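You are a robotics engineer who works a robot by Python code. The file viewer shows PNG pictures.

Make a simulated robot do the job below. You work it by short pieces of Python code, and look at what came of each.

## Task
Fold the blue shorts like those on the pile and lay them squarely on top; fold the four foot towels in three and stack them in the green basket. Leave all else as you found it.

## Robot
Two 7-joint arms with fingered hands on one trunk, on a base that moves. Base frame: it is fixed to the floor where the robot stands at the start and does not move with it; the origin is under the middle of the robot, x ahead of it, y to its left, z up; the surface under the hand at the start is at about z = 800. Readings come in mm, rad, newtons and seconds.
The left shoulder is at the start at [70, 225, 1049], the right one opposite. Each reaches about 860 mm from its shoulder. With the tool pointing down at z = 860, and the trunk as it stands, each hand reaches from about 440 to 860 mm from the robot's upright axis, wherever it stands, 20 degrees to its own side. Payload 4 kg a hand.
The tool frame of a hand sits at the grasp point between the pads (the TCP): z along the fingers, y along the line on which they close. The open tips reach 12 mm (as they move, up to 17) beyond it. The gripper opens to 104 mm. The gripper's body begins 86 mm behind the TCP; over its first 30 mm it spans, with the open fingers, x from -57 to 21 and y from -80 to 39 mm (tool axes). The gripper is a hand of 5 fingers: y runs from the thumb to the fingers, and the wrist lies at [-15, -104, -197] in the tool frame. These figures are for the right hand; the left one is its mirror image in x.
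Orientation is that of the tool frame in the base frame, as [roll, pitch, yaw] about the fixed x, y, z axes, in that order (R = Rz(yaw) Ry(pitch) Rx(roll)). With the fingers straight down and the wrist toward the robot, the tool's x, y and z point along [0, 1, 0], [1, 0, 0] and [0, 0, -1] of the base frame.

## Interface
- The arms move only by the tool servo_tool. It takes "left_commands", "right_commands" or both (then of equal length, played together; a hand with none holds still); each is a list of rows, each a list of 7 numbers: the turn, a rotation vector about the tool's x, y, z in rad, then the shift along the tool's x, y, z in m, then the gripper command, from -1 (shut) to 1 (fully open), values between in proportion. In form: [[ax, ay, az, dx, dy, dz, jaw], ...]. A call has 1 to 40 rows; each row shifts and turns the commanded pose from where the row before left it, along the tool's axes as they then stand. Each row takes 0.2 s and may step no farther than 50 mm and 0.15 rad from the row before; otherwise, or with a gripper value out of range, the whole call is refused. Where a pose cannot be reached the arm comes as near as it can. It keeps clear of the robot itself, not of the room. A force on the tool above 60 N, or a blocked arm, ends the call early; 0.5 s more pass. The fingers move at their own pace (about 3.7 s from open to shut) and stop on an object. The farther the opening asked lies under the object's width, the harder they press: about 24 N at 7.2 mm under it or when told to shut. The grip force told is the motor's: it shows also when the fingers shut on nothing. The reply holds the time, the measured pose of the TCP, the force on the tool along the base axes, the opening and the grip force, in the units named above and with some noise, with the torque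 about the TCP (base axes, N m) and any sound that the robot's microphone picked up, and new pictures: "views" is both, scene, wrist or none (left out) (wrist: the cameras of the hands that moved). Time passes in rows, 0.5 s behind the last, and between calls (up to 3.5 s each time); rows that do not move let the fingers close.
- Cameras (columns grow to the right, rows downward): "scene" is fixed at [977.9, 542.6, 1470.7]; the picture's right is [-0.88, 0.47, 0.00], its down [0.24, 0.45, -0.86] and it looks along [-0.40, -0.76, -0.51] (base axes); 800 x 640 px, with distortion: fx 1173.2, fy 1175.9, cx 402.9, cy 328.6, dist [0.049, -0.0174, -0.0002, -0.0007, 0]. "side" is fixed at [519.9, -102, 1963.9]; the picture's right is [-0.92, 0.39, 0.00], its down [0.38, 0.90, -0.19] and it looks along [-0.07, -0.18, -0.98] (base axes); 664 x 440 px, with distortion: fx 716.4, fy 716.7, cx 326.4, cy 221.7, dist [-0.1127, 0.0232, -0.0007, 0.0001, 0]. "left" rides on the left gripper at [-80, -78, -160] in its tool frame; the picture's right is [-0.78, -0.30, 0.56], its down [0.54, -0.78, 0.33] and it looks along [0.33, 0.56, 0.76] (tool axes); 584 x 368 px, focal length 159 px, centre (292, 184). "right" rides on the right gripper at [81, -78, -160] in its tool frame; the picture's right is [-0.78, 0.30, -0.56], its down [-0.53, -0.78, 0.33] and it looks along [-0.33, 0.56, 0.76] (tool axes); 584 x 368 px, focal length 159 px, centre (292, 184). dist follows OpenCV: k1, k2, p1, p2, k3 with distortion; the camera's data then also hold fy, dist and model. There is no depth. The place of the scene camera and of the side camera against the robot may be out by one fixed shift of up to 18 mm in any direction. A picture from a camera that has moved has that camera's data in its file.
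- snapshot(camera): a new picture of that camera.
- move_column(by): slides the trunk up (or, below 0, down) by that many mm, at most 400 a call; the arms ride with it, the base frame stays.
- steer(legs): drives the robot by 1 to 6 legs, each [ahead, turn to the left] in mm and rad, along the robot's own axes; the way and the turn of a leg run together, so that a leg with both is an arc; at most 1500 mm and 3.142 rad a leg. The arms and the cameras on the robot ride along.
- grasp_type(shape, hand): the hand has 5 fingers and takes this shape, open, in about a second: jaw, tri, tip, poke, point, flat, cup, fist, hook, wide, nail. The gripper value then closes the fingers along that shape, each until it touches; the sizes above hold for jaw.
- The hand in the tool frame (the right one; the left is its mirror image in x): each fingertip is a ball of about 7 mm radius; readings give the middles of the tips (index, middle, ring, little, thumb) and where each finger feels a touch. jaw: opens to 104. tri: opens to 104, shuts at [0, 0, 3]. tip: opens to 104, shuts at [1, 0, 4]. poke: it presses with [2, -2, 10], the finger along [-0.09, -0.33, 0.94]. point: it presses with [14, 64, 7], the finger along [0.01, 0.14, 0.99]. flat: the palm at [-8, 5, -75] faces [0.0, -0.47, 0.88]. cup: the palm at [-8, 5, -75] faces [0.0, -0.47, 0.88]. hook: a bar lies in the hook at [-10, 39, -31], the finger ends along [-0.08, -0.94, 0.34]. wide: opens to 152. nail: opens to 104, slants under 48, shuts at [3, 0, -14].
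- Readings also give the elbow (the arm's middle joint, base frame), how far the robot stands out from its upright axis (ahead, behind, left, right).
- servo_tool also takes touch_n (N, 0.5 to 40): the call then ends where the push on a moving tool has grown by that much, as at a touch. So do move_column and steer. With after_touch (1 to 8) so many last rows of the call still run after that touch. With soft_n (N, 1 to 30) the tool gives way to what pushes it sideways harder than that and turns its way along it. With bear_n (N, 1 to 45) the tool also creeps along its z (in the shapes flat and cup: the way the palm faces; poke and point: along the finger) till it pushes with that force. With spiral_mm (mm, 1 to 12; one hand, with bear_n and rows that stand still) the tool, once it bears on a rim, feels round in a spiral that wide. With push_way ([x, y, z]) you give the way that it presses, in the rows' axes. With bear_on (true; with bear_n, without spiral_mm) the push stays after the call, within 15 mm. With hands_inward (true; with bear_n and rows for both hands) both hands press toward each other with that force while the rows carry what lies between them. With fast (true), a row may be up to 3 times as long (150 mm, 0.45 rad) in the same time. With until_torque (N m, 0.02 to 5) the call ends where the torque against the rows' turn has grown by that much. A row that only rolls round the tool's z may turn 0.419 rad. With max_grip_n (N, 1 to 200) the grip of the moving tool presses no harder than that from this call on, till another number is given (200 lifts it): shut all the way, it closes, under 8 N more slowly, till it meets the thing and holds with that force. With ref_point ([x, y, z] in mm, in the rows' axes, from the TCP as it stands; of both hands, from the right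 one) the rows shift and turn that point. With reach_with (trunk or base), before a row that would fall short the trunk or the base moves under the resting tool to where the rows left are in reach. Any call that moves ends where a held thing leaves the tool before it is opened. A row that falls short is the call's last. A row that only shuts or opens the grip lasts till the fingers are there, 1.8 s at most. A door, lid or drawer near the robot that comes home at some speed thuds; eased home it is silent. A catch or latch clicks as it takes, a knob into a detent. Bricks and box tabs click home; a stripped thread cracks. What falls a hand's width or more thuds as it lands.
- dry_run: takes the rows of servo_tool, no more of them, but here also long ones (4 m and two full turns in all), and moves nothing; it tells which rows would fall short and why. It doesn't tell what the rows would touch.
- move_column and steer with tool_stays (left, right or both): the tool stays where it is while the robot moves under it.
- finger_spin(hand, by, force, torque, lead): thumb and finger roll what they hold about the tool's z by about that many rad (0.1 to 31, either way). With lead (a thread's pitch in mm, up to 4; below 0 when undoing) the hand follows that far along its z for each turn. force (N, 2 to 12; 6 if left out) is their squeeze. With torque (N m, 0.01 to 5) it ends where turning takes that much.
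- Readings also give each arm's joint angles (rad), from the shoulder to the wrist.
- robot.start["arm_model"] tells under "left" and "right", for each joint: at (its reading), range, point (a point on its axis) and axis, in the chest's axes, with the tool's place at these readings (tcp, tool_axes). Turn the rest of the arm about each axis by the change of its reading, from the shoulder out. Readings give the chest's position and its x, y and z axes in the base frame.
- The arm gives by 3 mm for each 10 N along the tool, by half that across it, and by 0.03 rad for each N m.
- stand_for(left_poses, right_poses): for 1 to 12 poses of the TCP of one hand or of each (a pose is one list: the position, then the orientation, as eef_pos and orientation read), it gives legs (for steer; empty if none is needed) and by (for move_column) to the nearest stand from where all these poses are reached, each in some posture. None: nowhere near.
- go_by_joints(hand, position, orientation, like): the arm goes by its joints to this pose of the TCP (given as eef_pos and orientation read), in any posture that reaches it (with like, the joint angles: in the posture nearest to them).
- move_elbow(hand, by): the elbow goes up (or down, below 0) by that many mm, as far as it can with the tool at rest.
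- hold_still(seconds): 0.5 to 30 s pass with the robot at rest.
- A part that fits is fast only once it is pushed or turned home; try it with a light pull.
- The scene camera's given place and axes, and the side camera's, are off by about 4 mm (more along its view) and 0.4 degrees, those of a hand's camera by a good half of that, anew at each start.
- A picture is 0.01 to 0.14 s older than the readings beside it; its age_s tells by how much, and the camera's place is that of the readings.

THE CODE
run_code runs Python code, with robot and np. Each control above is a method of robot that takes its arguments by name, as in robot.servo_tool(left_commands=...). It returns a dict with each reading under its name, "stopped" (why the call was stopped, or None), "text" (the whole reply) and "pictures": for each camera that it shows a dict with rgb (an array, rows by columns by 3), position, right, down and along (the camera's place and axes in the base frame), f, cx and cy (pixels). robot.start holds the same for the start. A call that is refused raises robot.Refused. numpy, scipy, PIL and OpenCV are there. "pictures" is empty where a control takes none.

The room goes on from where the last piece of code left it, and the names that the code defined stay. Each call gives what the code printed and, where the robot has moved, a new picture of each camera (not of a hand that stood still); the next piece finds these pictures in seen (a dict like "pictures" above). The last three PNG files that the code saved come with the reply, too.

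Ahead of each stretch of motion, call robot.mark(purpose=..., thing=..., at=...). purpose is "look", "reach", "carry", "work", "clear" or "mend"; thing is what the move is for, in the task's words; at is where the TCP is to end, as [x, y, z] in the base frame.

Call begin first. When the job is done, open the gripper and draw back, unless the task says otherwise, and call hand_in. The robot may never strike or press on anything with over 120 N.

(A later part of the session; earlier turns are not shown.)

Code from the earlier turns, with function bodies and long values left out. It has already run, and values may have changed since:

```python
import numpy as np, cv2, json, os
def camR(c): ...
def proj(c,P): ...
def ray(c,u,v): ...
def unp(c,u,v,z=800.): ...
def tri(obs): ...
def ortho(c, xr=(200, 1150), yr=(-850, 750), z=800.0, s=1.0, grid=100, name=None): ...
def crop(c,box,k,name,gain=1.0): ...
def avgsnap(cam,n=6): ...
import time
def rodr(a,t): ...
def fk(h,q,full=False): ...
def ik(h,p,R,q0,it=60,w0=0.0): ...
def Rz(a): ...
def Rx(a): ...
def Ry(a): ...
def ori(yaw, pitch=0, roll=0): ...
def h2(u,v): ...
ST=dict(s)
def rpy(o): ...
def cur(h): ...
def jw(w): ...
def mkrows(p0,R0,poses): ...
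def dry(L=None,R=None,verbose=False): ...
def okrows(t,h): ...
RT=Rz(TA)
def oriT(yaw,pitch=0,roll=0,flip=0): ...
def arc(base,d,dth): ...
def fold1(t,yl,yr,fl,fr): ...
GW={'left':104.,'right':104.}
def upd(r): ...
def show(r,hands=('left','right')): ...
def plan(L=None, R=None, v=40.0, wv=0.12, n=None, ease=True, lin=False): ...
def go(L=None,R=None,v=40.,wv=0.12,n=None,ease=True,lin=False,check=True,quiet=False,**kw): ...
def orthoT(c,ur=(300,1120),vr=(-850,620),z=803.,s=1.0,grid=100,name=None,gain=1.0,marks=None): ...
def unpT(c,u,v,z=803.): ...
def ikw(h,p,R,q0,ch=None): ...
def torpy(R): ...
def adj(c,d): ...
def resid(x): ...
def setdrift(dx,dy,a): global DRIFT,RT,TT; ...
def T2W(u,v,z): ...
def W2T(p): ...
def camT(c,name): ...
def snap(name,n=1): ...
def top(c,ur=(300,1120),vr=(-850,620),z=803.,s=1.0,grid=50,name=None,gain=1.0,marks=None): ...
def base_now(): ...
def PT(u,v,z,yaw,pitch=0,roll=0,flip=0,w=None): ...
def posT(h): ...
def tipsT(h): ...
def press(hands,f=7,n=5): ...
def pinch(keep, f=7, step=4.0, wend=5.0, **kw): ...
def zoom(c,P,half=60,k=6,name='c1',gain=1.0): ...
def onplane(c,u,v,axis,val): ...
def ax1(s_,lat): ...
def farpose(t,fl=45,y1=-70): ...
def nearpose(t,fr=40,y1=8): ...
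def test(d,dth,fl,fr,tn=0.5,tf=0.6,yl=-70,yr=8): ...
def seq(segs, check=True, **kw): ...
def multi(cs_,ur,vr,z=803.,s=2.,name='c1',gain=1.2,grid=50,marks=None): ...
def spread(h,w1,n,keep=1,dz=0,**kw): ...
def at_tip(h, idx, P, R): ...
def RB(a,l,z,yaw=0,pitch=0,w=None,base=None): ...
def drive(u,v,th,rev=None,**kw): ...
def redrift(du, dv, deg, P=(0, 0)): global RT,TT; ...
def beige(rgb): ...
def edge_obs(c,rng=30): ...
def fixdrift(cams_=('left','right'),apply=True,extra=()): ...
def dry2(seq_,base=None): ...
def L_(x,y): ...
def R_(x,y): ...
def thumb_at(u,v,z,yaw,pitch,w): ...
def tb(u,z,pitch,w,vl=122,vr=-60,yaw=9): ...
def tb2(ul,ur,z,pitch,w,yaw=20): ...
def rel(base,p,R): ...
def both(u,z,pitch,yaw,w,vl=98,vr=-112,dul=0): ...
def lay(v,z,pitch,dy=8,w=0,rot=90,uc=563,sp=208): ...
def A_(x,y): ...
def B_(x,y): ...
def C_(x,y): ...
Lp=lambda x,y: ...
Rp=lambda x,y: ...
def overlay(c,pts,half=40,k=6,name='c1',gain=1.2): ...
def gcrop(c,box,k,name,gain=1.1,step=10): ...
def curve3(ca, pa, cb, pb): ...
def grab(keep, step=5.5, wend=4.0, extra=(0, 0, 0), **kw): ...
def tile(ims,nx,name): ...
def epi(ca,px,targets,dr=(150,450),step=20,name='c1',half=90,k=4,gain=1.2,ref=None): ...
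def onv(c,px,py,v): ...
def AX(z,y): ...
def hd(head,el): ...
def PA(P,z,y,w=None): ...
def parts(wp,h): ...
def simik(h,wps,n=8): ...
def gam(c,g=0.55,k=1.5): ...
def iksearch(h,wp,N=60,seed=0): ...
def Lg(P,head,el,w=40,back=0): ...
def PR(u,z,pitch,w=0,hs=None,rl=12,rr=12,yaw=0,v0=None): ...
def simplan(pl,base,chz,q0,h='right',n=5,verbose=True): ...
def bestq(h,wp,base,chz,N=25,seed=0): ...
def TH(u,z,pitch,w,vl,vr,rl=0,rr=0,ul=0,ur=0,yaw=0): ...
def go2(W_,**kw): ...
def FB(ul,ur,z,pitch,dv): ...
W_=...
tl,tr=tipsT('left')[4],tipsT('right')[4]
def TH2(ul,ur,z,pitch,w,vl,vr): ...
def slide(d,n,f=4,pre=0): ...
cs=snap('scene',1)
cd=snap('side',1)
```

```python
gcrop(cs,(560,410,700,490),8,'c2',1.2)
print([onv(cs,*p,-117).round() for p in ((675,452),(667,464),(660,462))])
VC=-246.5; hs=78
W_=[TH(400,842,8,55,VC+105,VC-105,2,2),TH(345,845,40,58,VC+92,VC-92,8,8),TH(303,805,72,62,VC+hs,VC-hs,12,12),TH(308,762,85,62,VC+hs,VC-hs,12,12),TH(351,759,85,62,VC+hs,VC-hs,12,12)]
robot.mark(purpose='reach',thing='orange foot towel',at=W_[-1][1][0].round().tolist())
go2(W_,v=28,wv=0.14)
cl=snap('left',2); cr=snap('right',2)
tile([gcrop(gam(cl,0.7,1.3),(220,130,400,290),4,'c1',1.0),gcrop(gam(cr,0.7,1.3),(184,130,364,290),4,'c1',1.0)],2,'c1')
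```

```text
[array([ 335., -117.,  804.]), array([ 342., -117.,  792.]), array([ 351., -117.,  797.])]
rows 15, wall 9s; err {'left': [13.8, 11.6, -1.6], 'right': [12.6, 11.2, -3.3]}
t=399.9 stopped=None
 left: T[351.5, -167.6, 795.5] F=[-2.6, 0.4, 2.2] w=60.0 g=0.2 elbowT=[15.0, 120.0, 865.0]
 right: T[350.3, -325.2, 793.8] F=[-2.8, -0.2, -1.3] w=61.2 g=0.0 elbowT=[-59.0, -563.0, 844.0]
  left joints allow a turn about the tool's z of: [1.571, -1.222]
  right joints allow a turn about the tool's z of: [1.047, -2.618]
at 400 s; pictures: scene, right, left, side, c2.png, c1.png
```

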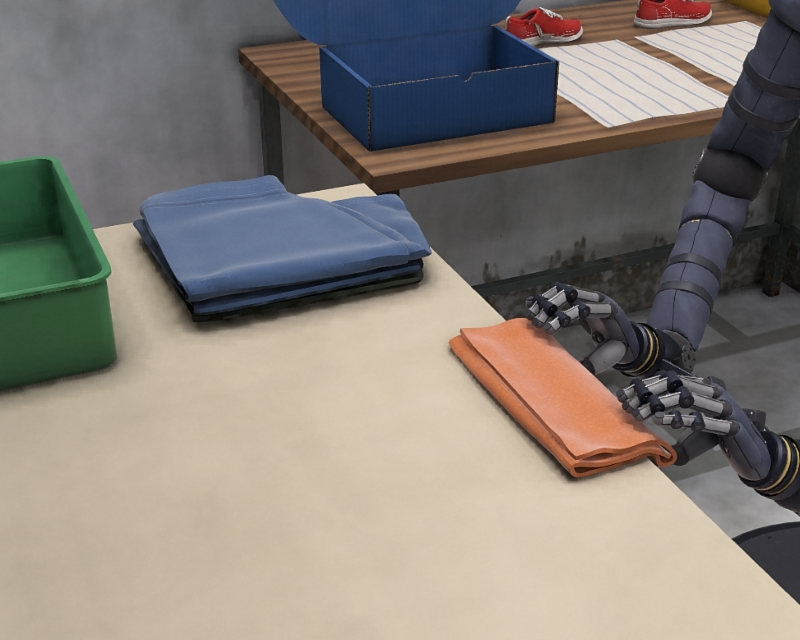

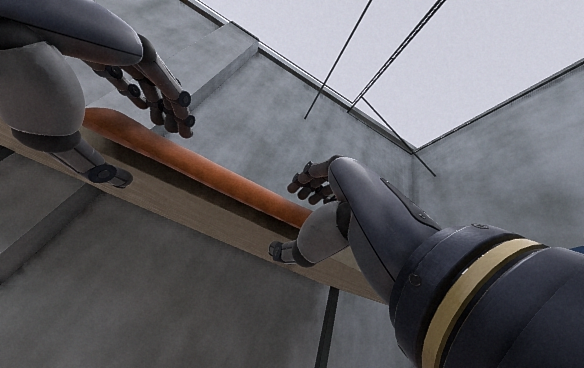

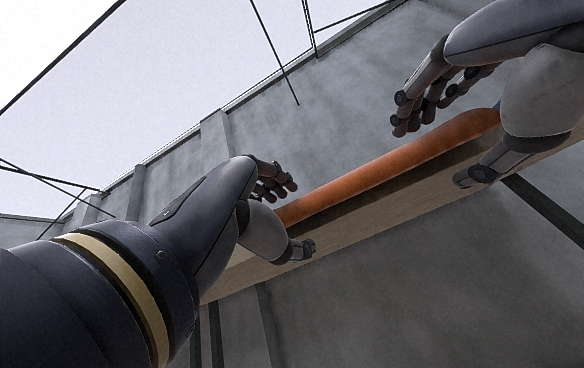

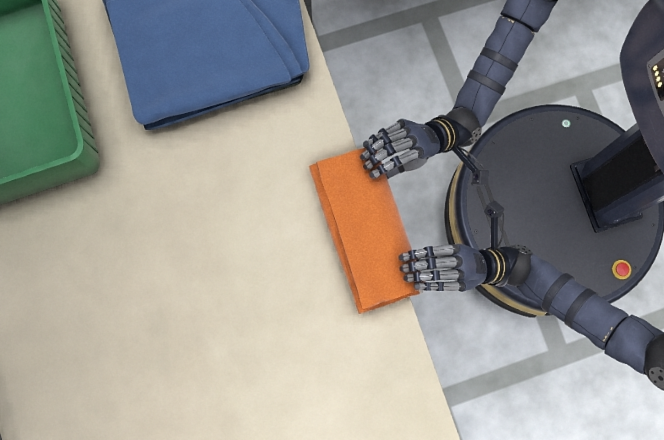

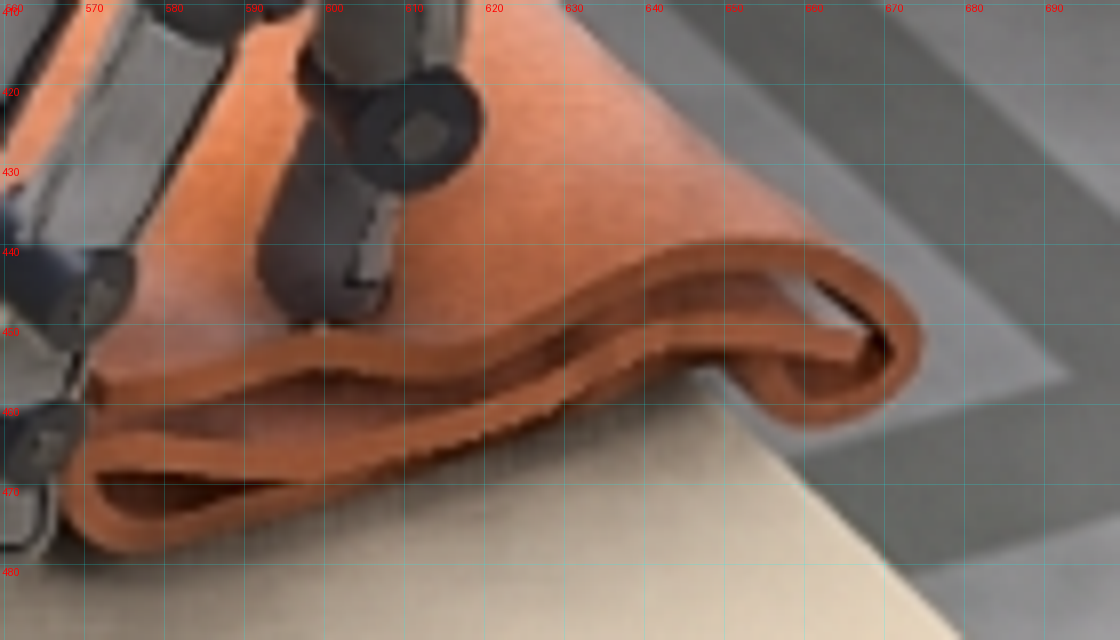

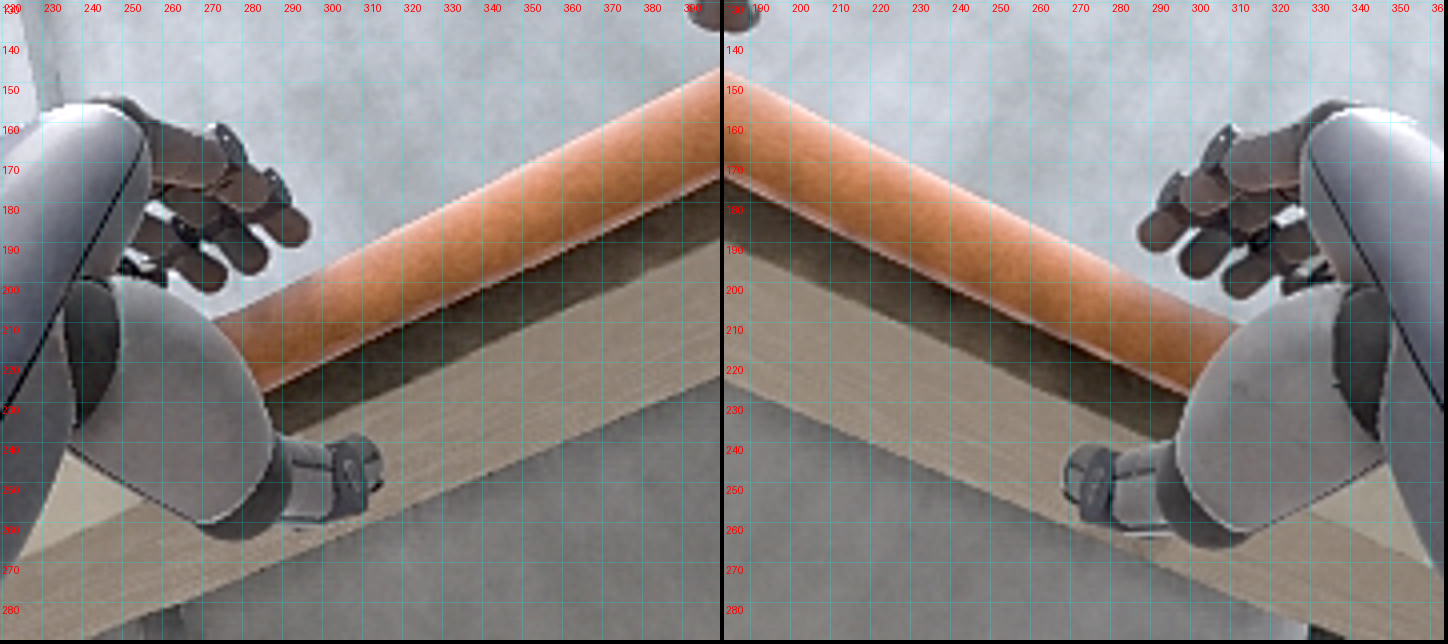

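```python
grab({'left':0,'right':0},extra={'left':(0,0,11),'right':(1,0,12.5)})
cl=snap('left',1); cr=snap('right',1); cs=snap('scene',1)
print(tipsT('left'),tipsT('right'))
gcrop(cs,(540,380,720,500),7,'c2',1.2)
```

```text
t=403.1 stopped=None
 left: T[351.6, -167.7, 807.7] F=[-2.9, -0.8, 2.9] w=8.0 g=24.0 elbowT=[16.0, 126.0, 868.0]
 right: T[351.1, -325.7, 806.8] F=[-1.2, -0.7, -0.5] w=10.4 g=23.9 elbowT=[-63.0, -565.0, 845.0]
  left_mean force: [-2.64, -0.54, 2.12]
  right_mean force: [-1.5, -0.57, -0.74]
  left joints allow a turn about the tool's z of: [1.571, -1.222]
  right joints allow a turn about the tool's z of: [1.222, -2.618]
wall 18
[[ 356.4 -171.1  818.5]
 [ 358.4 -158.1  818.4]
 [ 359.1 -140.1  816.2]
 [ 350.3 -123.3  814.9]
 [ 351.1 -166.   799. ]] [[ 355.4 -318.4  821.1]
 [ 358.3 -335.4  819.3]
 [ 359.  -352.4  815.7]
 [ 349.  -368.7  816.9]
 [ 350.  -323.1  802.6]]
at 403 s; pictures: scene, right, left, side, c2.png
```

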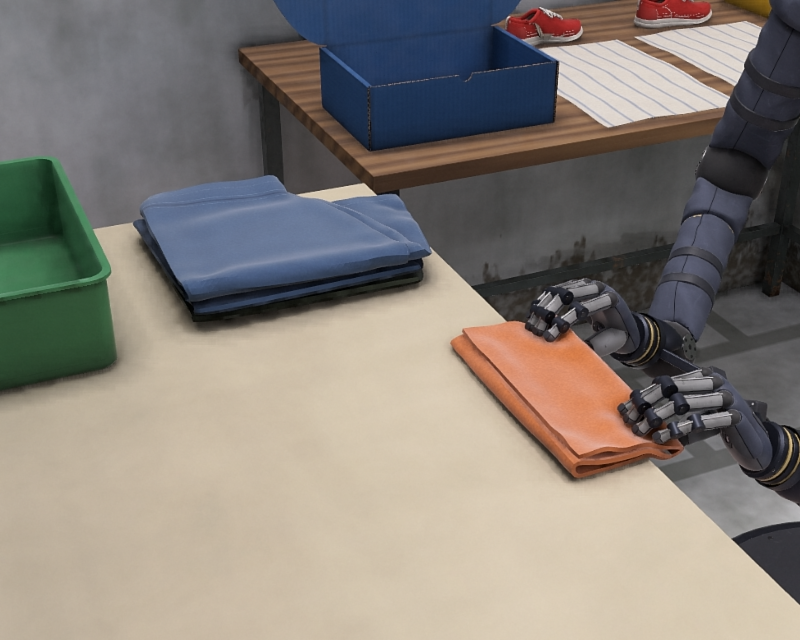

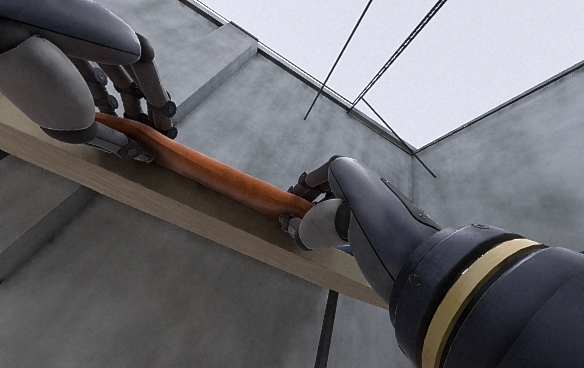

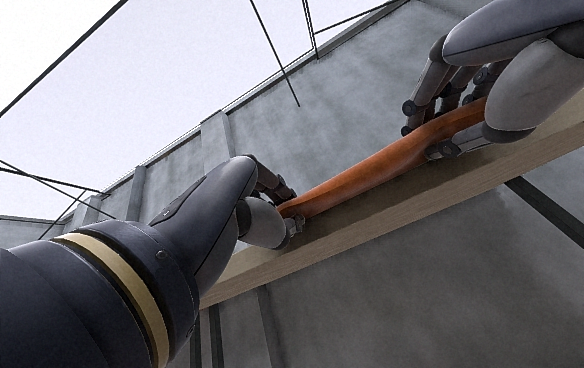

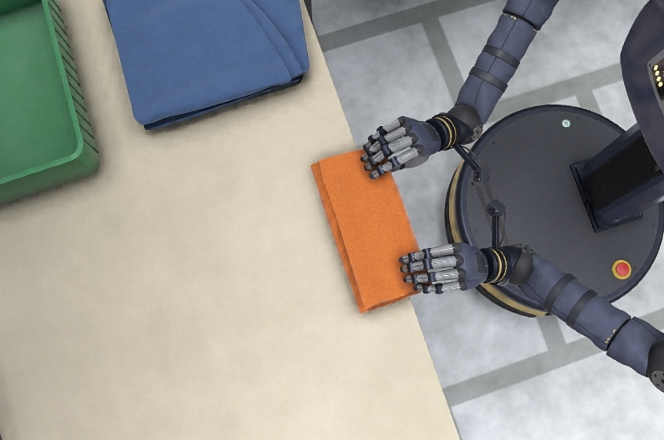

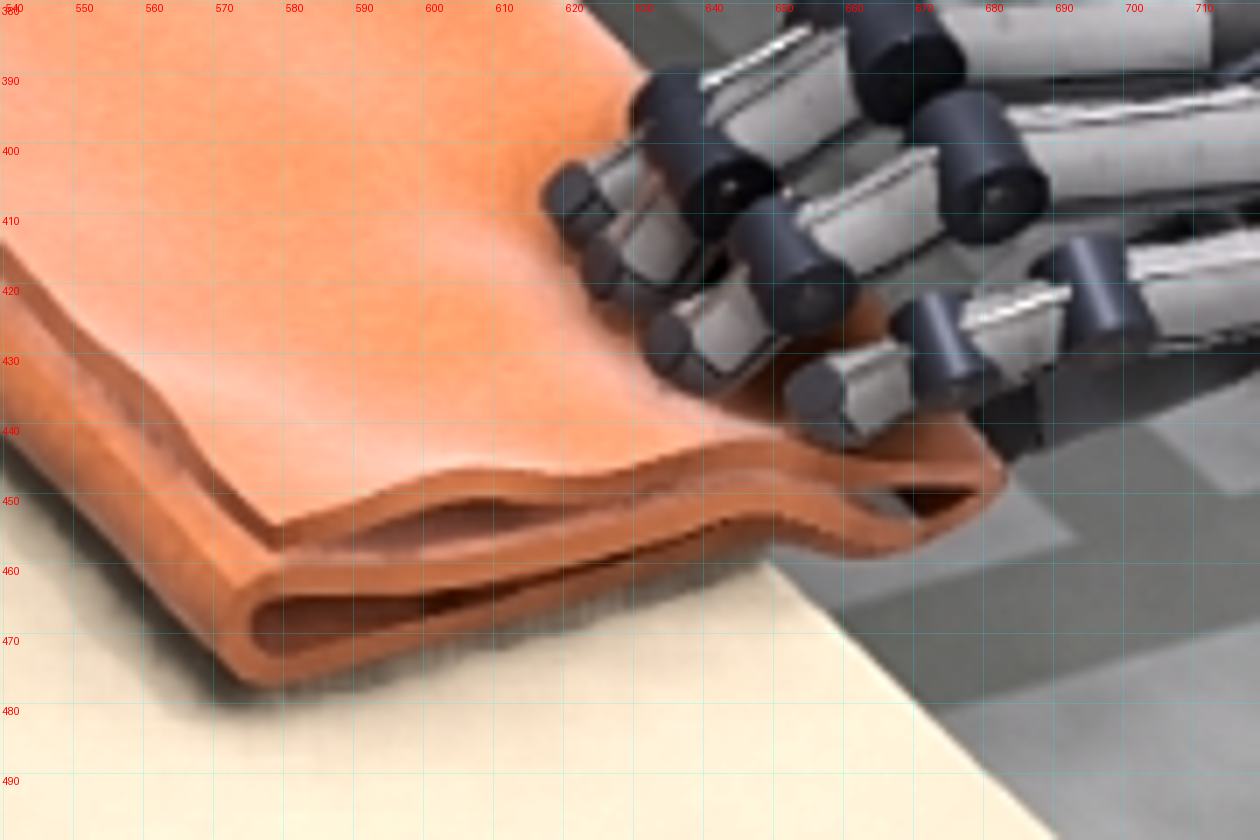

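```python
VC=(posT('left')[1]+posT('right')[1])/2; hs=79
def PK(u,z,pitch,w=0,vc=None): return PR(u,z,pitch,w,hs=hs,rl=12,rr=12,v0=VC if vc is None else vc)
robot.mark(purpose='carry',thing='orange foot towel',at=T2W(885,-730,825).round().tolist())
go2([PK(362,850,72),PK(410,950,45),PK(470,1045,25)],v=30)
cs=snap('scene',1); gcrop(cs,(400,60,700,330),3.5,'c2',1.2,step=20)
```

```text
rows 12, wall 24s; err {'left': [14.5, 12.0, -1.5], 'right': [13.7, 11.4, 0.4]}
t=406.3 stopped=None
 left: T[470.8, -167.0, 1043.5] F=[-2.2, 1.0, 2.5] w=0.0 g=23.9 elbowT=[185.0, 120.0, 995.0]
 right: T[470.1, -325.6, 1045.4] F=[-1.1, -0.4, -1.1] w=3.2 g=24.5 elbowT=[157.0, -551.0, 952.0]
  left joints allow a turn about the tool's z of: [3.84, -0.873]
  right joints allow a turn about the tool's z of: [1.047, -3.84]
at 407 s; pictures: scene, right, left, side, c2.png
```

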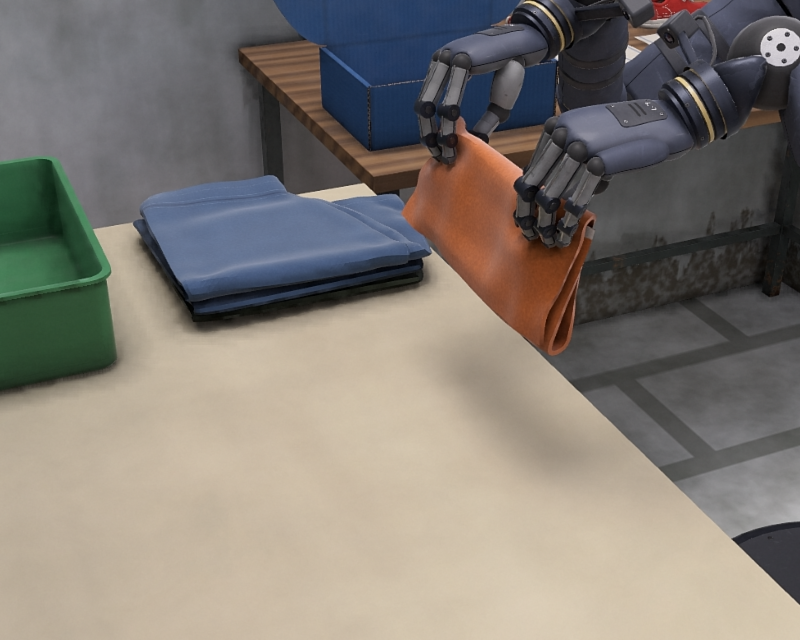

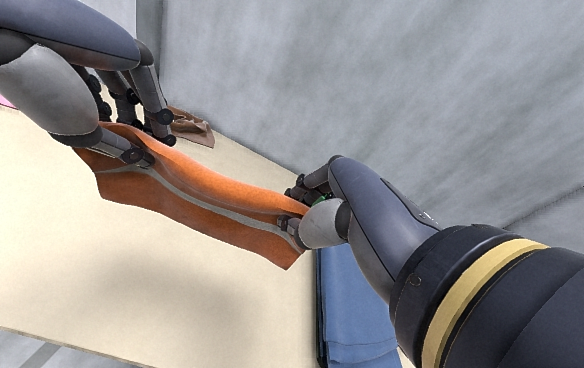

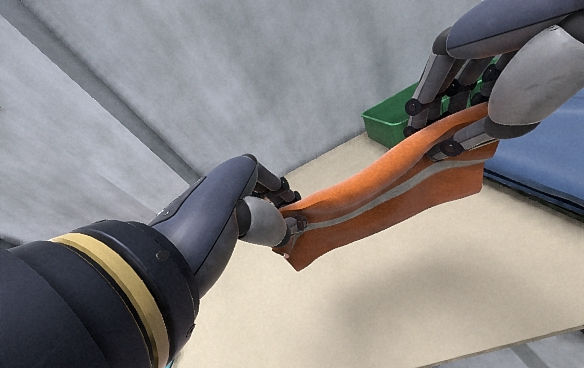

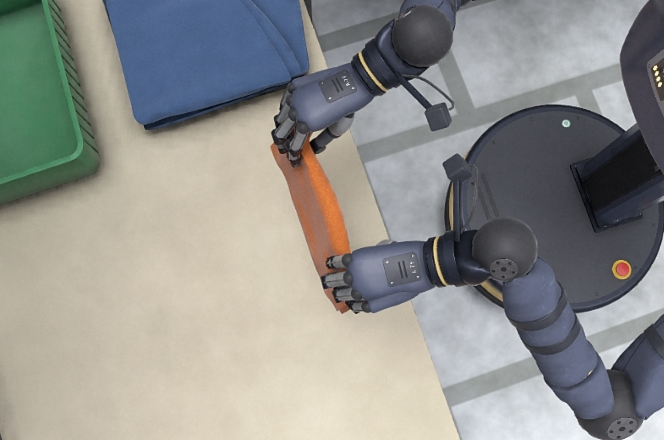

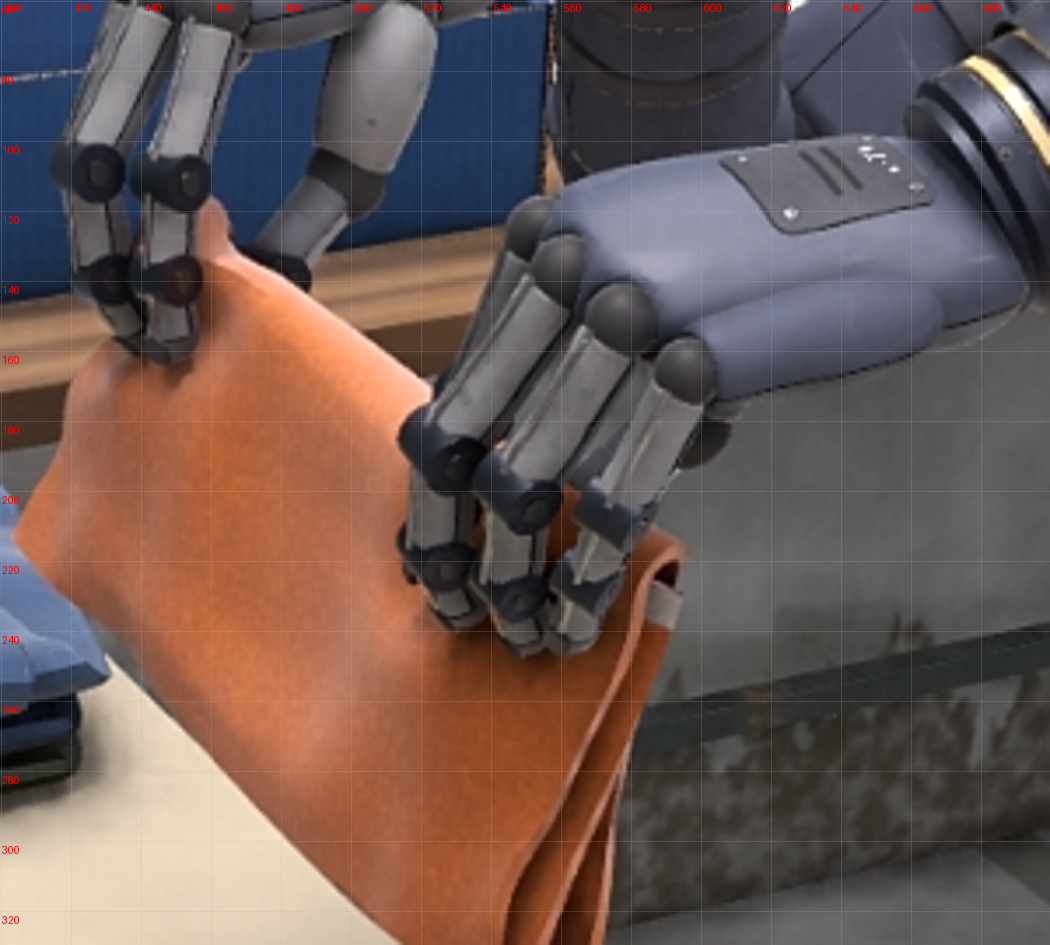

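```python
def drive_arc(u,v,h,th=0,k=1.02,**kw):
    # turn to heading h, go straight, then an arc that ends at (u,v) with heading th
    b=base_now(); hr,tr_=np.radians(h),np.radians(th); a=tr_-hr
    ch=np.sinc(a/2/np.pi)*np.array([np.cos(hr+a/2),np.sin(hr+a/2)])
    d,s_=np.linalg.solve(np.c_[[np.cos(hr),np.sin(hr)],ch],[u-b[0],v-b[1]])
    legs=[[0.,float(np.radians(h-b[2]))],[float(d),0.],[float(s_),float(a)]]
    print('legs',np.round(legs,2).tolist()); t0=time.time()
    r=upd(robot.steer(legs=legs,**kw)); print('base',base_now(),f'wall {time.time()-t0:.0f}s'); show(r); return r
drive_arc(135,-580,-70)
fixdrift(apply=False)
```

```text
legs [[0.0, -1.19], [213.17, 0.0], [273.67, 1.22]]
base (np.float64(131.8), np.float64(-590.5), np.float64(-1.13)) wall 149s
t=427.4 stopped=None
 left: T[750.1, -520.5, 1043.0] F=[-3.4, 0.6, 0.7] w=0.0 g=23.9 elbowT=[463.0, -238.0, 995.0]
 right: T[750.7, -678.9, 1044.1] F=[0.3, 0.3, -1.7] w=2.0 g=23.9 elbowT=[439.0, -912.0, 953.0]
  the right forearm leant on something, up to 14 N: 
  heard: thud, thud
drift [22.67 -0.79 -0.54] {1: (12, -0.5), 4: (1, 32.3), 5: (8, -0.1)}
at 428 s; pictures: scene, right, left, side
```

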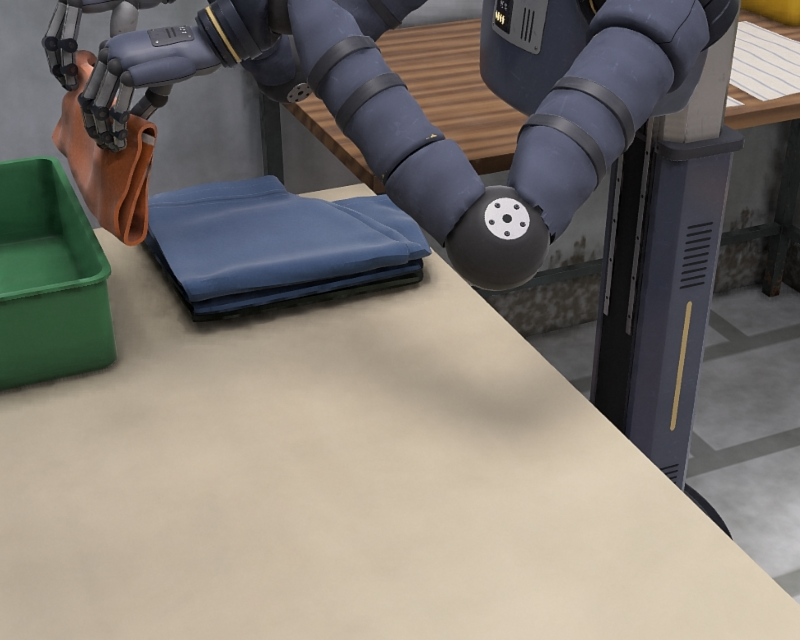

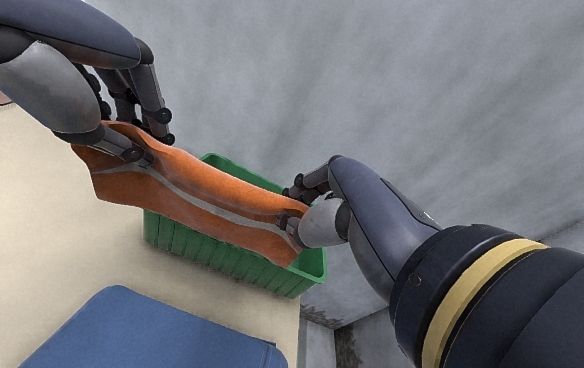

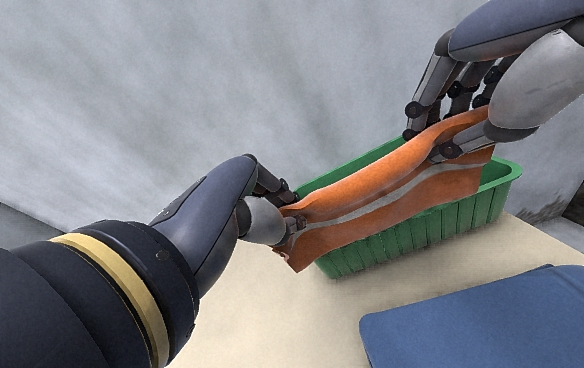

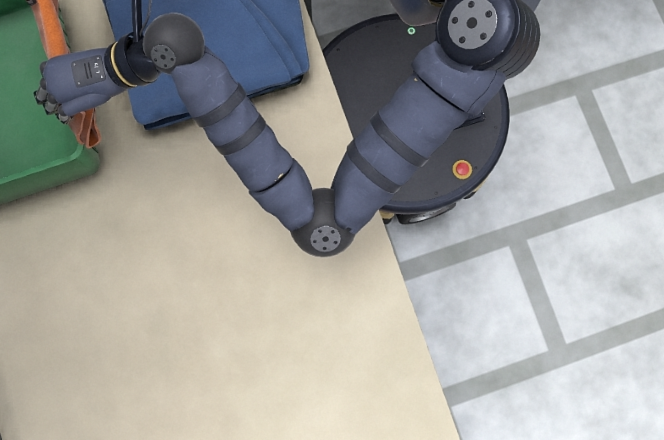

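```python
print(ST['text'][:1500])
cs_before=cs
cs=snap('scene',3); cr=snap('right',3); cl=snap('left',3)
crop(gam(cs,0.8,1.3),(200,0,800,330),2.4,'c1',1.0)
crop(gam(cr,0.7,1.4),(280,230,460,368),6,'c2',1.0)
crop(gam(cl,0.7,1.4),(440,100,584,300),5,'c3',1.0)
```

```text
time_s: 427.4
left_eef_pos: [702.8, -575.6, 1043.0]
left_orientation: [2.7, 0.193, 1.435]
left_wrist_force: [-3.4, 0.6, 0.7]
left_ft_torque: [0.05, -0.22, -0.07]
left_grip_width: 0.0
left_grasp_force: 23.9
left_shape: jaw
left_fingertips: [[-6.5, 7.8, 6.0], [11.2, 7.4, 4.7], [27.6, 0.2, -0.9], [42.2, 1.5, -11.8], [0.1, -10.0, 3.6]]
left_joint angles: [0.958, 0.464, -0.759, 1.99, 0.323, -1.461, 0.981]
left_elbow: [433.0, -276.0, 995.0]
right_eef_pos: [693.8, -733.7, 1044.1]
right_orientation: [2.695, -0.193, 1.61]
right_wrist_force: [0.3, 0.3, -1.7]
right_ft_torque: [0.18, -0.13, 0.17]
right_grip_width: 2.0
right_grasp_force: 23.9
right_shape: jaw
right_fingertips: [[11.7, 10.4, 4.8], [-10.3, 10.5, 4.9], [-28.2, 3.0, 0.9], [-41.5, 4.4, -12.4], [4.0, -7.3, 1.4]]
right_joint angles: [0.824, 0.305, -0.55, 1.97, 0.269, -1.466, 0.723]
right_elbow: [369.0, -947.0, 953.0]
the right forearm leant on something, up to 14 N
trunk travel left (down, up): [-652.0, 288.0]
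robot x, y, heading: [81.2, -607.4, -0.076]
stands out: [660.0, 270.0, 440.0, 390.0]
chest position: [81.4, -607.9, 1156.7]
chest axes: [[0.9968, -0.0805, -0.0006], [0.0805, 0.9968, -0.0006], [0.0006, 0.0006, 1.0]]
heard: thud, thud
at 428 s; pictures: c1.png, c2.png, c3.png
```

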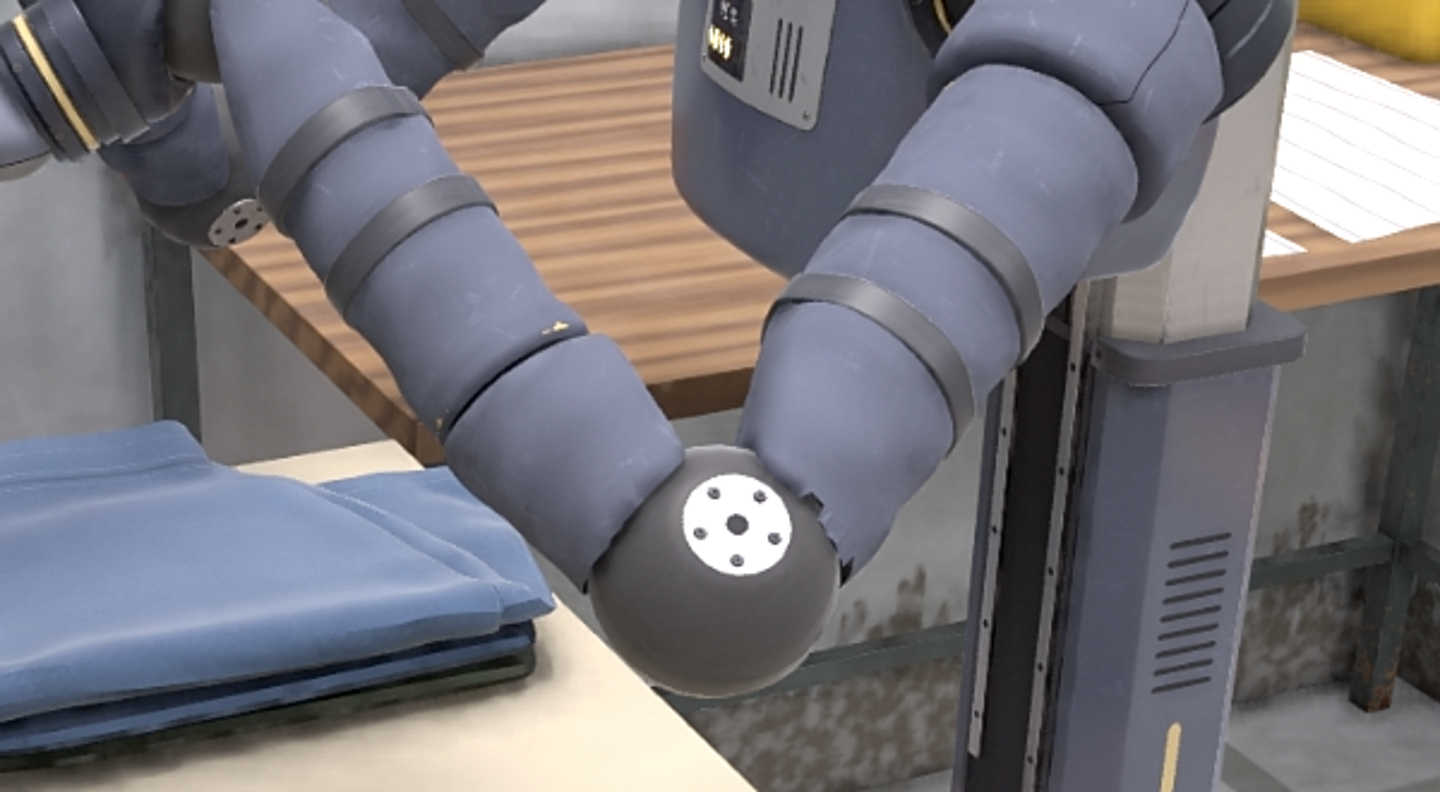

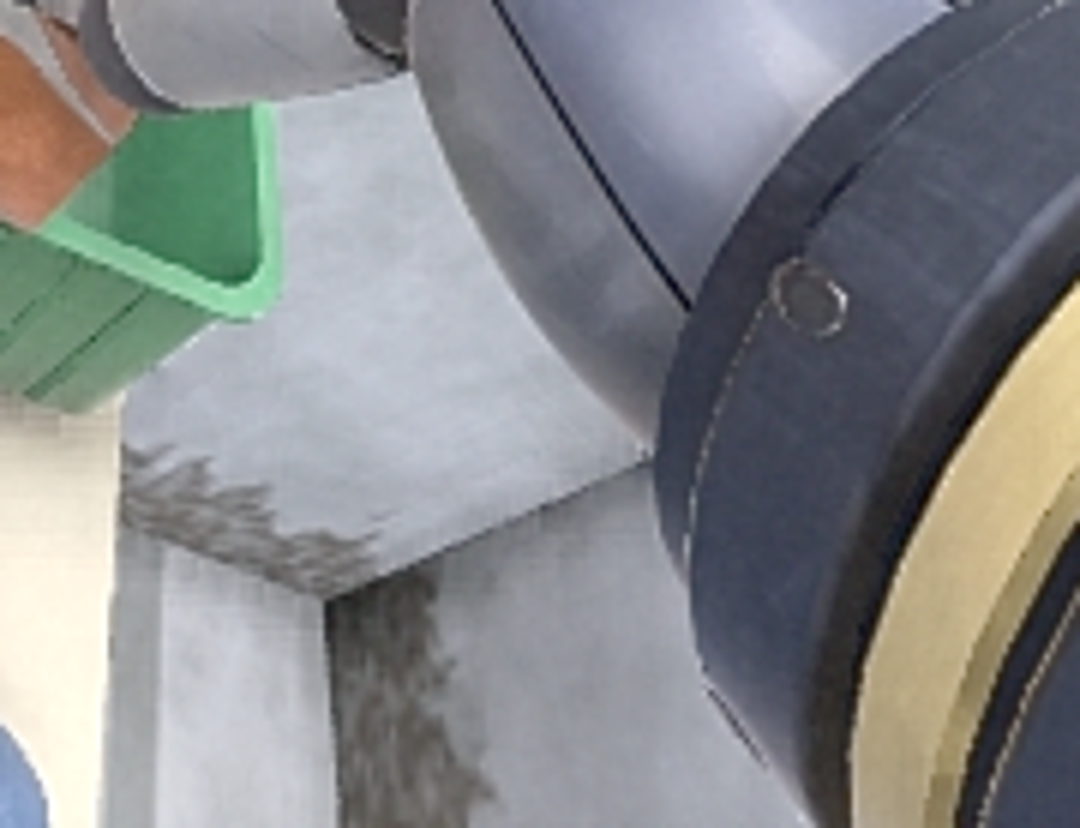

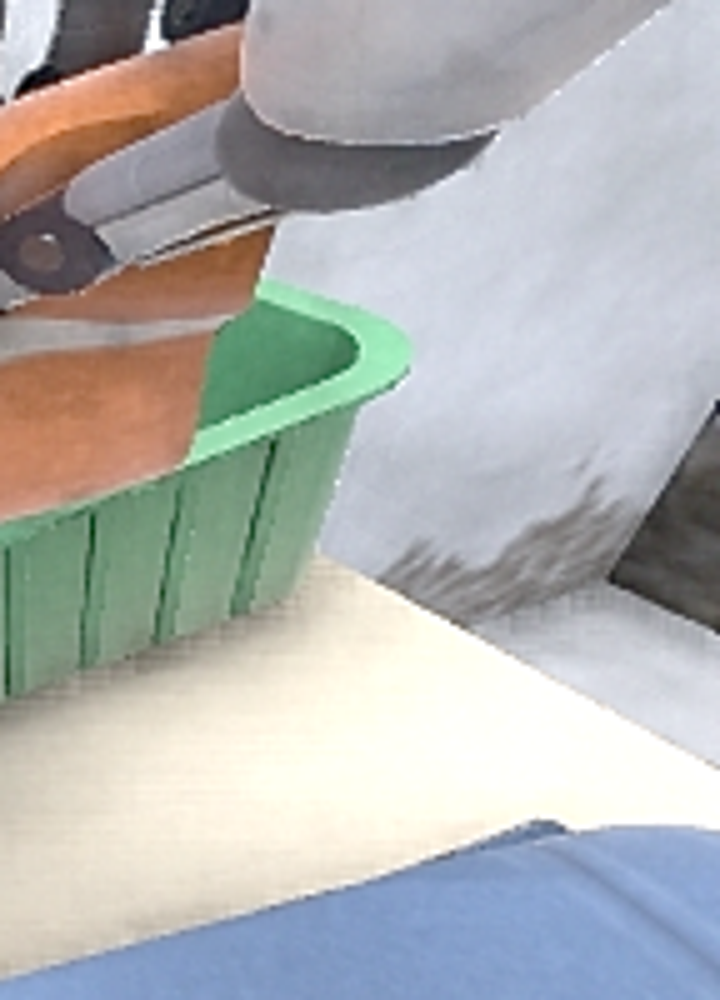

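View /tmp/start_scene.png

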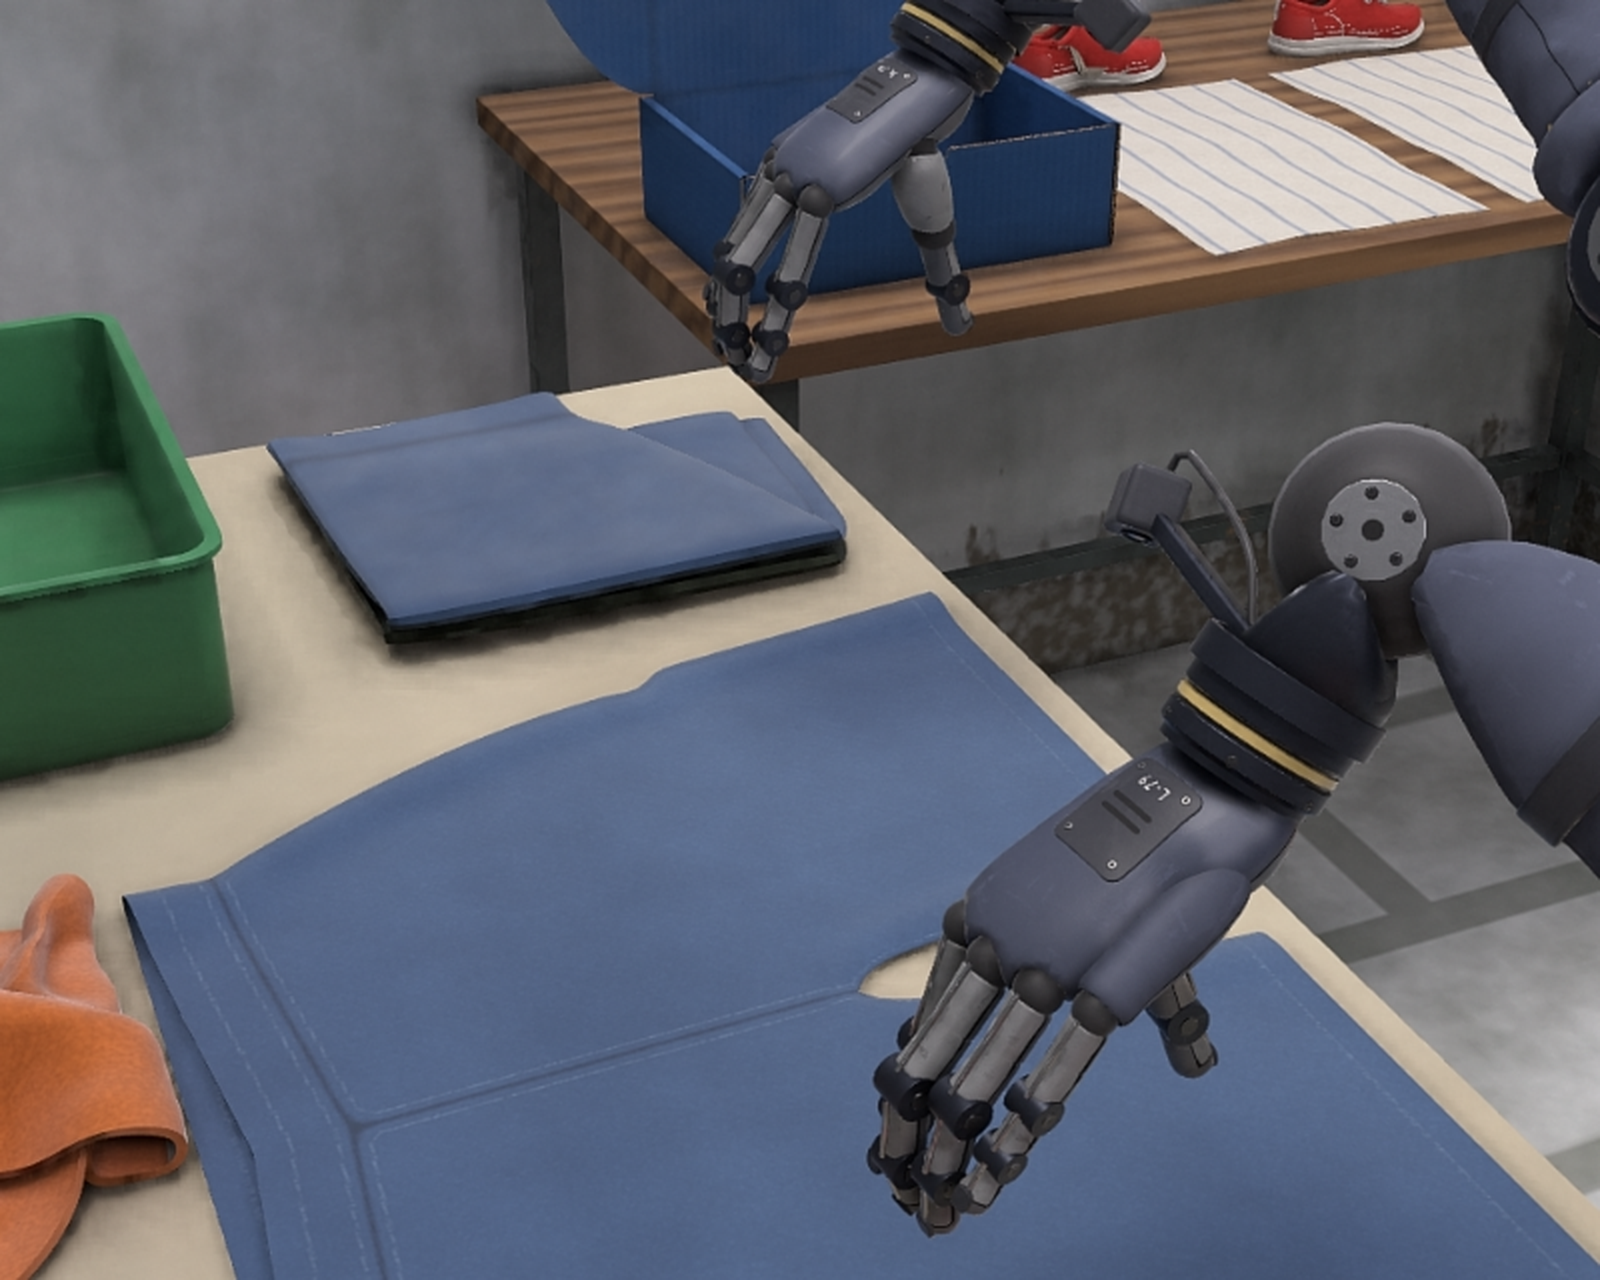

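```python
cd=snap('side',3)
tl=tipsT('left'); print(tl)
overlay(cd,[tl[0],tl[1],tl[3]],half=25,k=8,name='c1')
overlay(cs,[tl[2],tl[3],tipsT('right')[0]],half=30,k=7,name='c2')
multi([cd,cs],(740,1060),(-860,-440),z=915,s=1.6,name='c3',gain=1.2)
```

```text
[[ 759.2 -528.  1042.2]
 [ 759.6 -510.4 1039.8]
 [ 752.  -493.3 1038.6]
 [ 749.7 -476.8 1046. ]
 [ 742.5 -521.3 1035.6]]
at 428 s; pictures: c1.png, c2.png, c3.png
```

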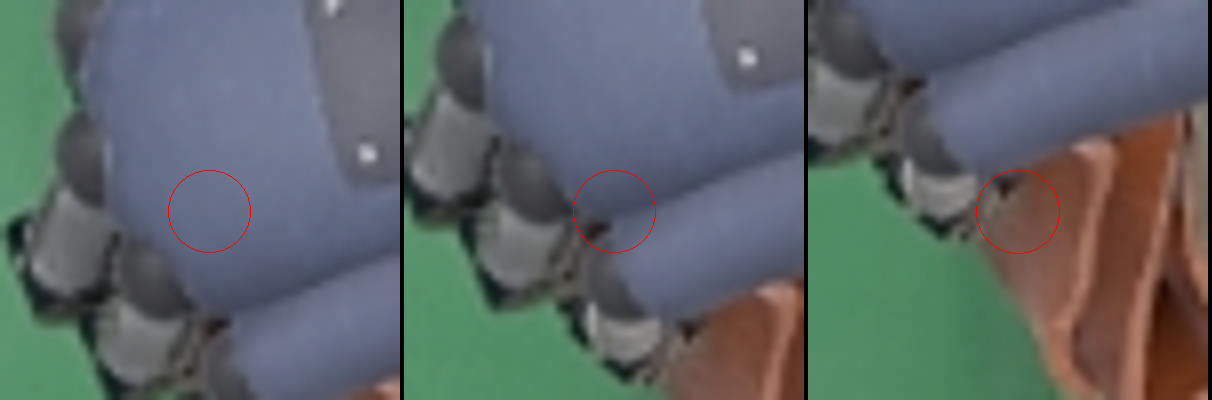

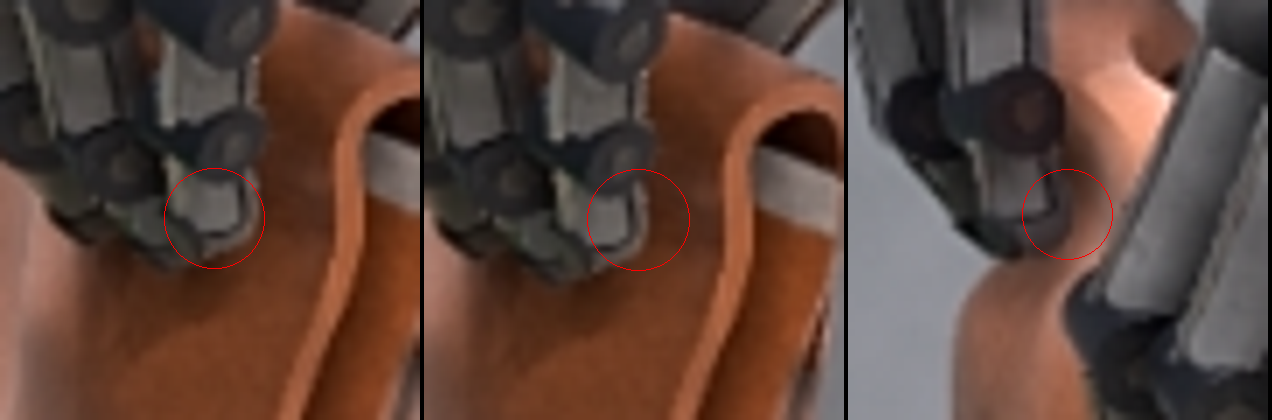

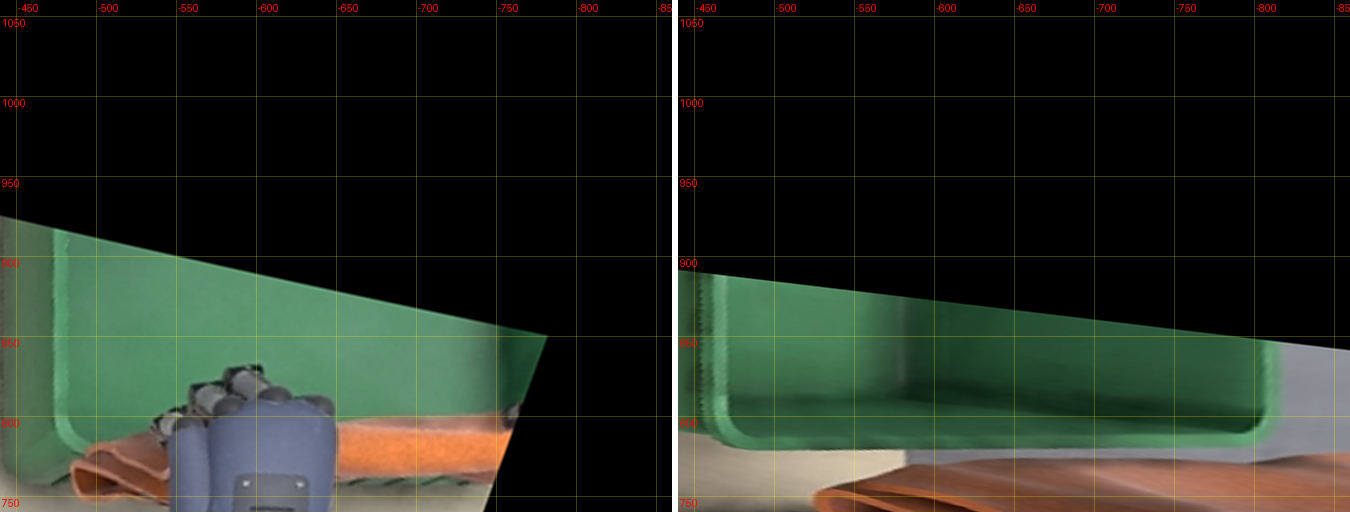

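```python
multi([cl,cr,cs],(740,1070),(-860,-440),z=907,s=1.2,name='c3',gain=1.2)
print(tri([(cd,84,157),(cs,110,272)]))
```

```text
(array([ 780.55895637, -472.12778442,  915.04024055]), [array([-0.7, -0.1]), array([1.1, 0.3])])
at 428 s; pictures: c3.png
```

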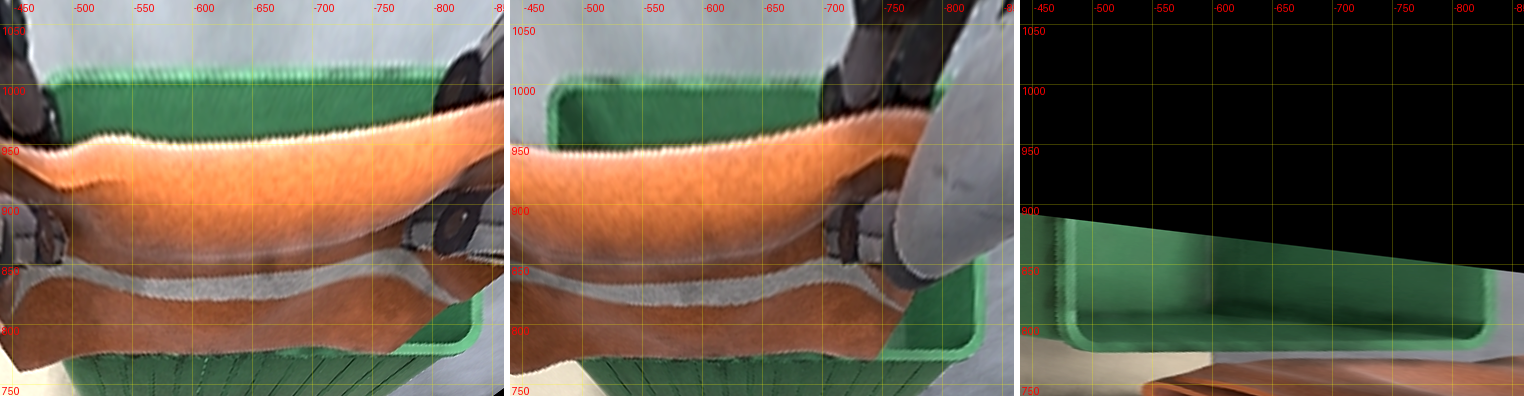

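```python
redrift(-5,0,0)
hs=79; VB=-654
W_=[PK(860,1045,25,vc=-640),PK(945,1005,25,vc=VB),PK(955,915,24,vc=VB)]
E_=[PK(945,880,20,vc=VB),PK(915,845,12,vc=VB),PK(884,826,5,vc=VB)]
print(dry2(W_+E_))
robot.mark(purpose='carry',thing='orange foot towel',at=E_[-1][1][0].round().tolist())
go2(W_,v=28)
cl=snap('left',2); cr=snap('right',2); cs=snap('scene',1); cd=snap('side',1)
multi([cl,cr],(740,1070),(-860,-440),z=912,s=1.6,name='c3',gain=1.2)
```

```text
every row is in reach
rows 13, wall 20s; err {'left': [18.7, 10.7, -0.1], 'right': [19.1, 11.0, -0.4]}
t=431.0 stopped=None
 left: T[955.0, -575.7, 914.9] F=[-3.2, 0.1, 1.0] w=0.0 g=24.0 elbowT=[512.0, -368.0, 1020.0]
 right: T[955.4, -733.3, 914.6] F=[-1.0, -1.1, -1.1] w=2.0 g=24.1 elbowT=[486.0, -866.0, 993.0]
  left joints allow a turn about the tool's z of: [0.349, -0.873]
  right joints allow a turn about the tool's z of: [1.222, -0.698]
at 432 s; pictures: scene, right, left, side, c3.png
```

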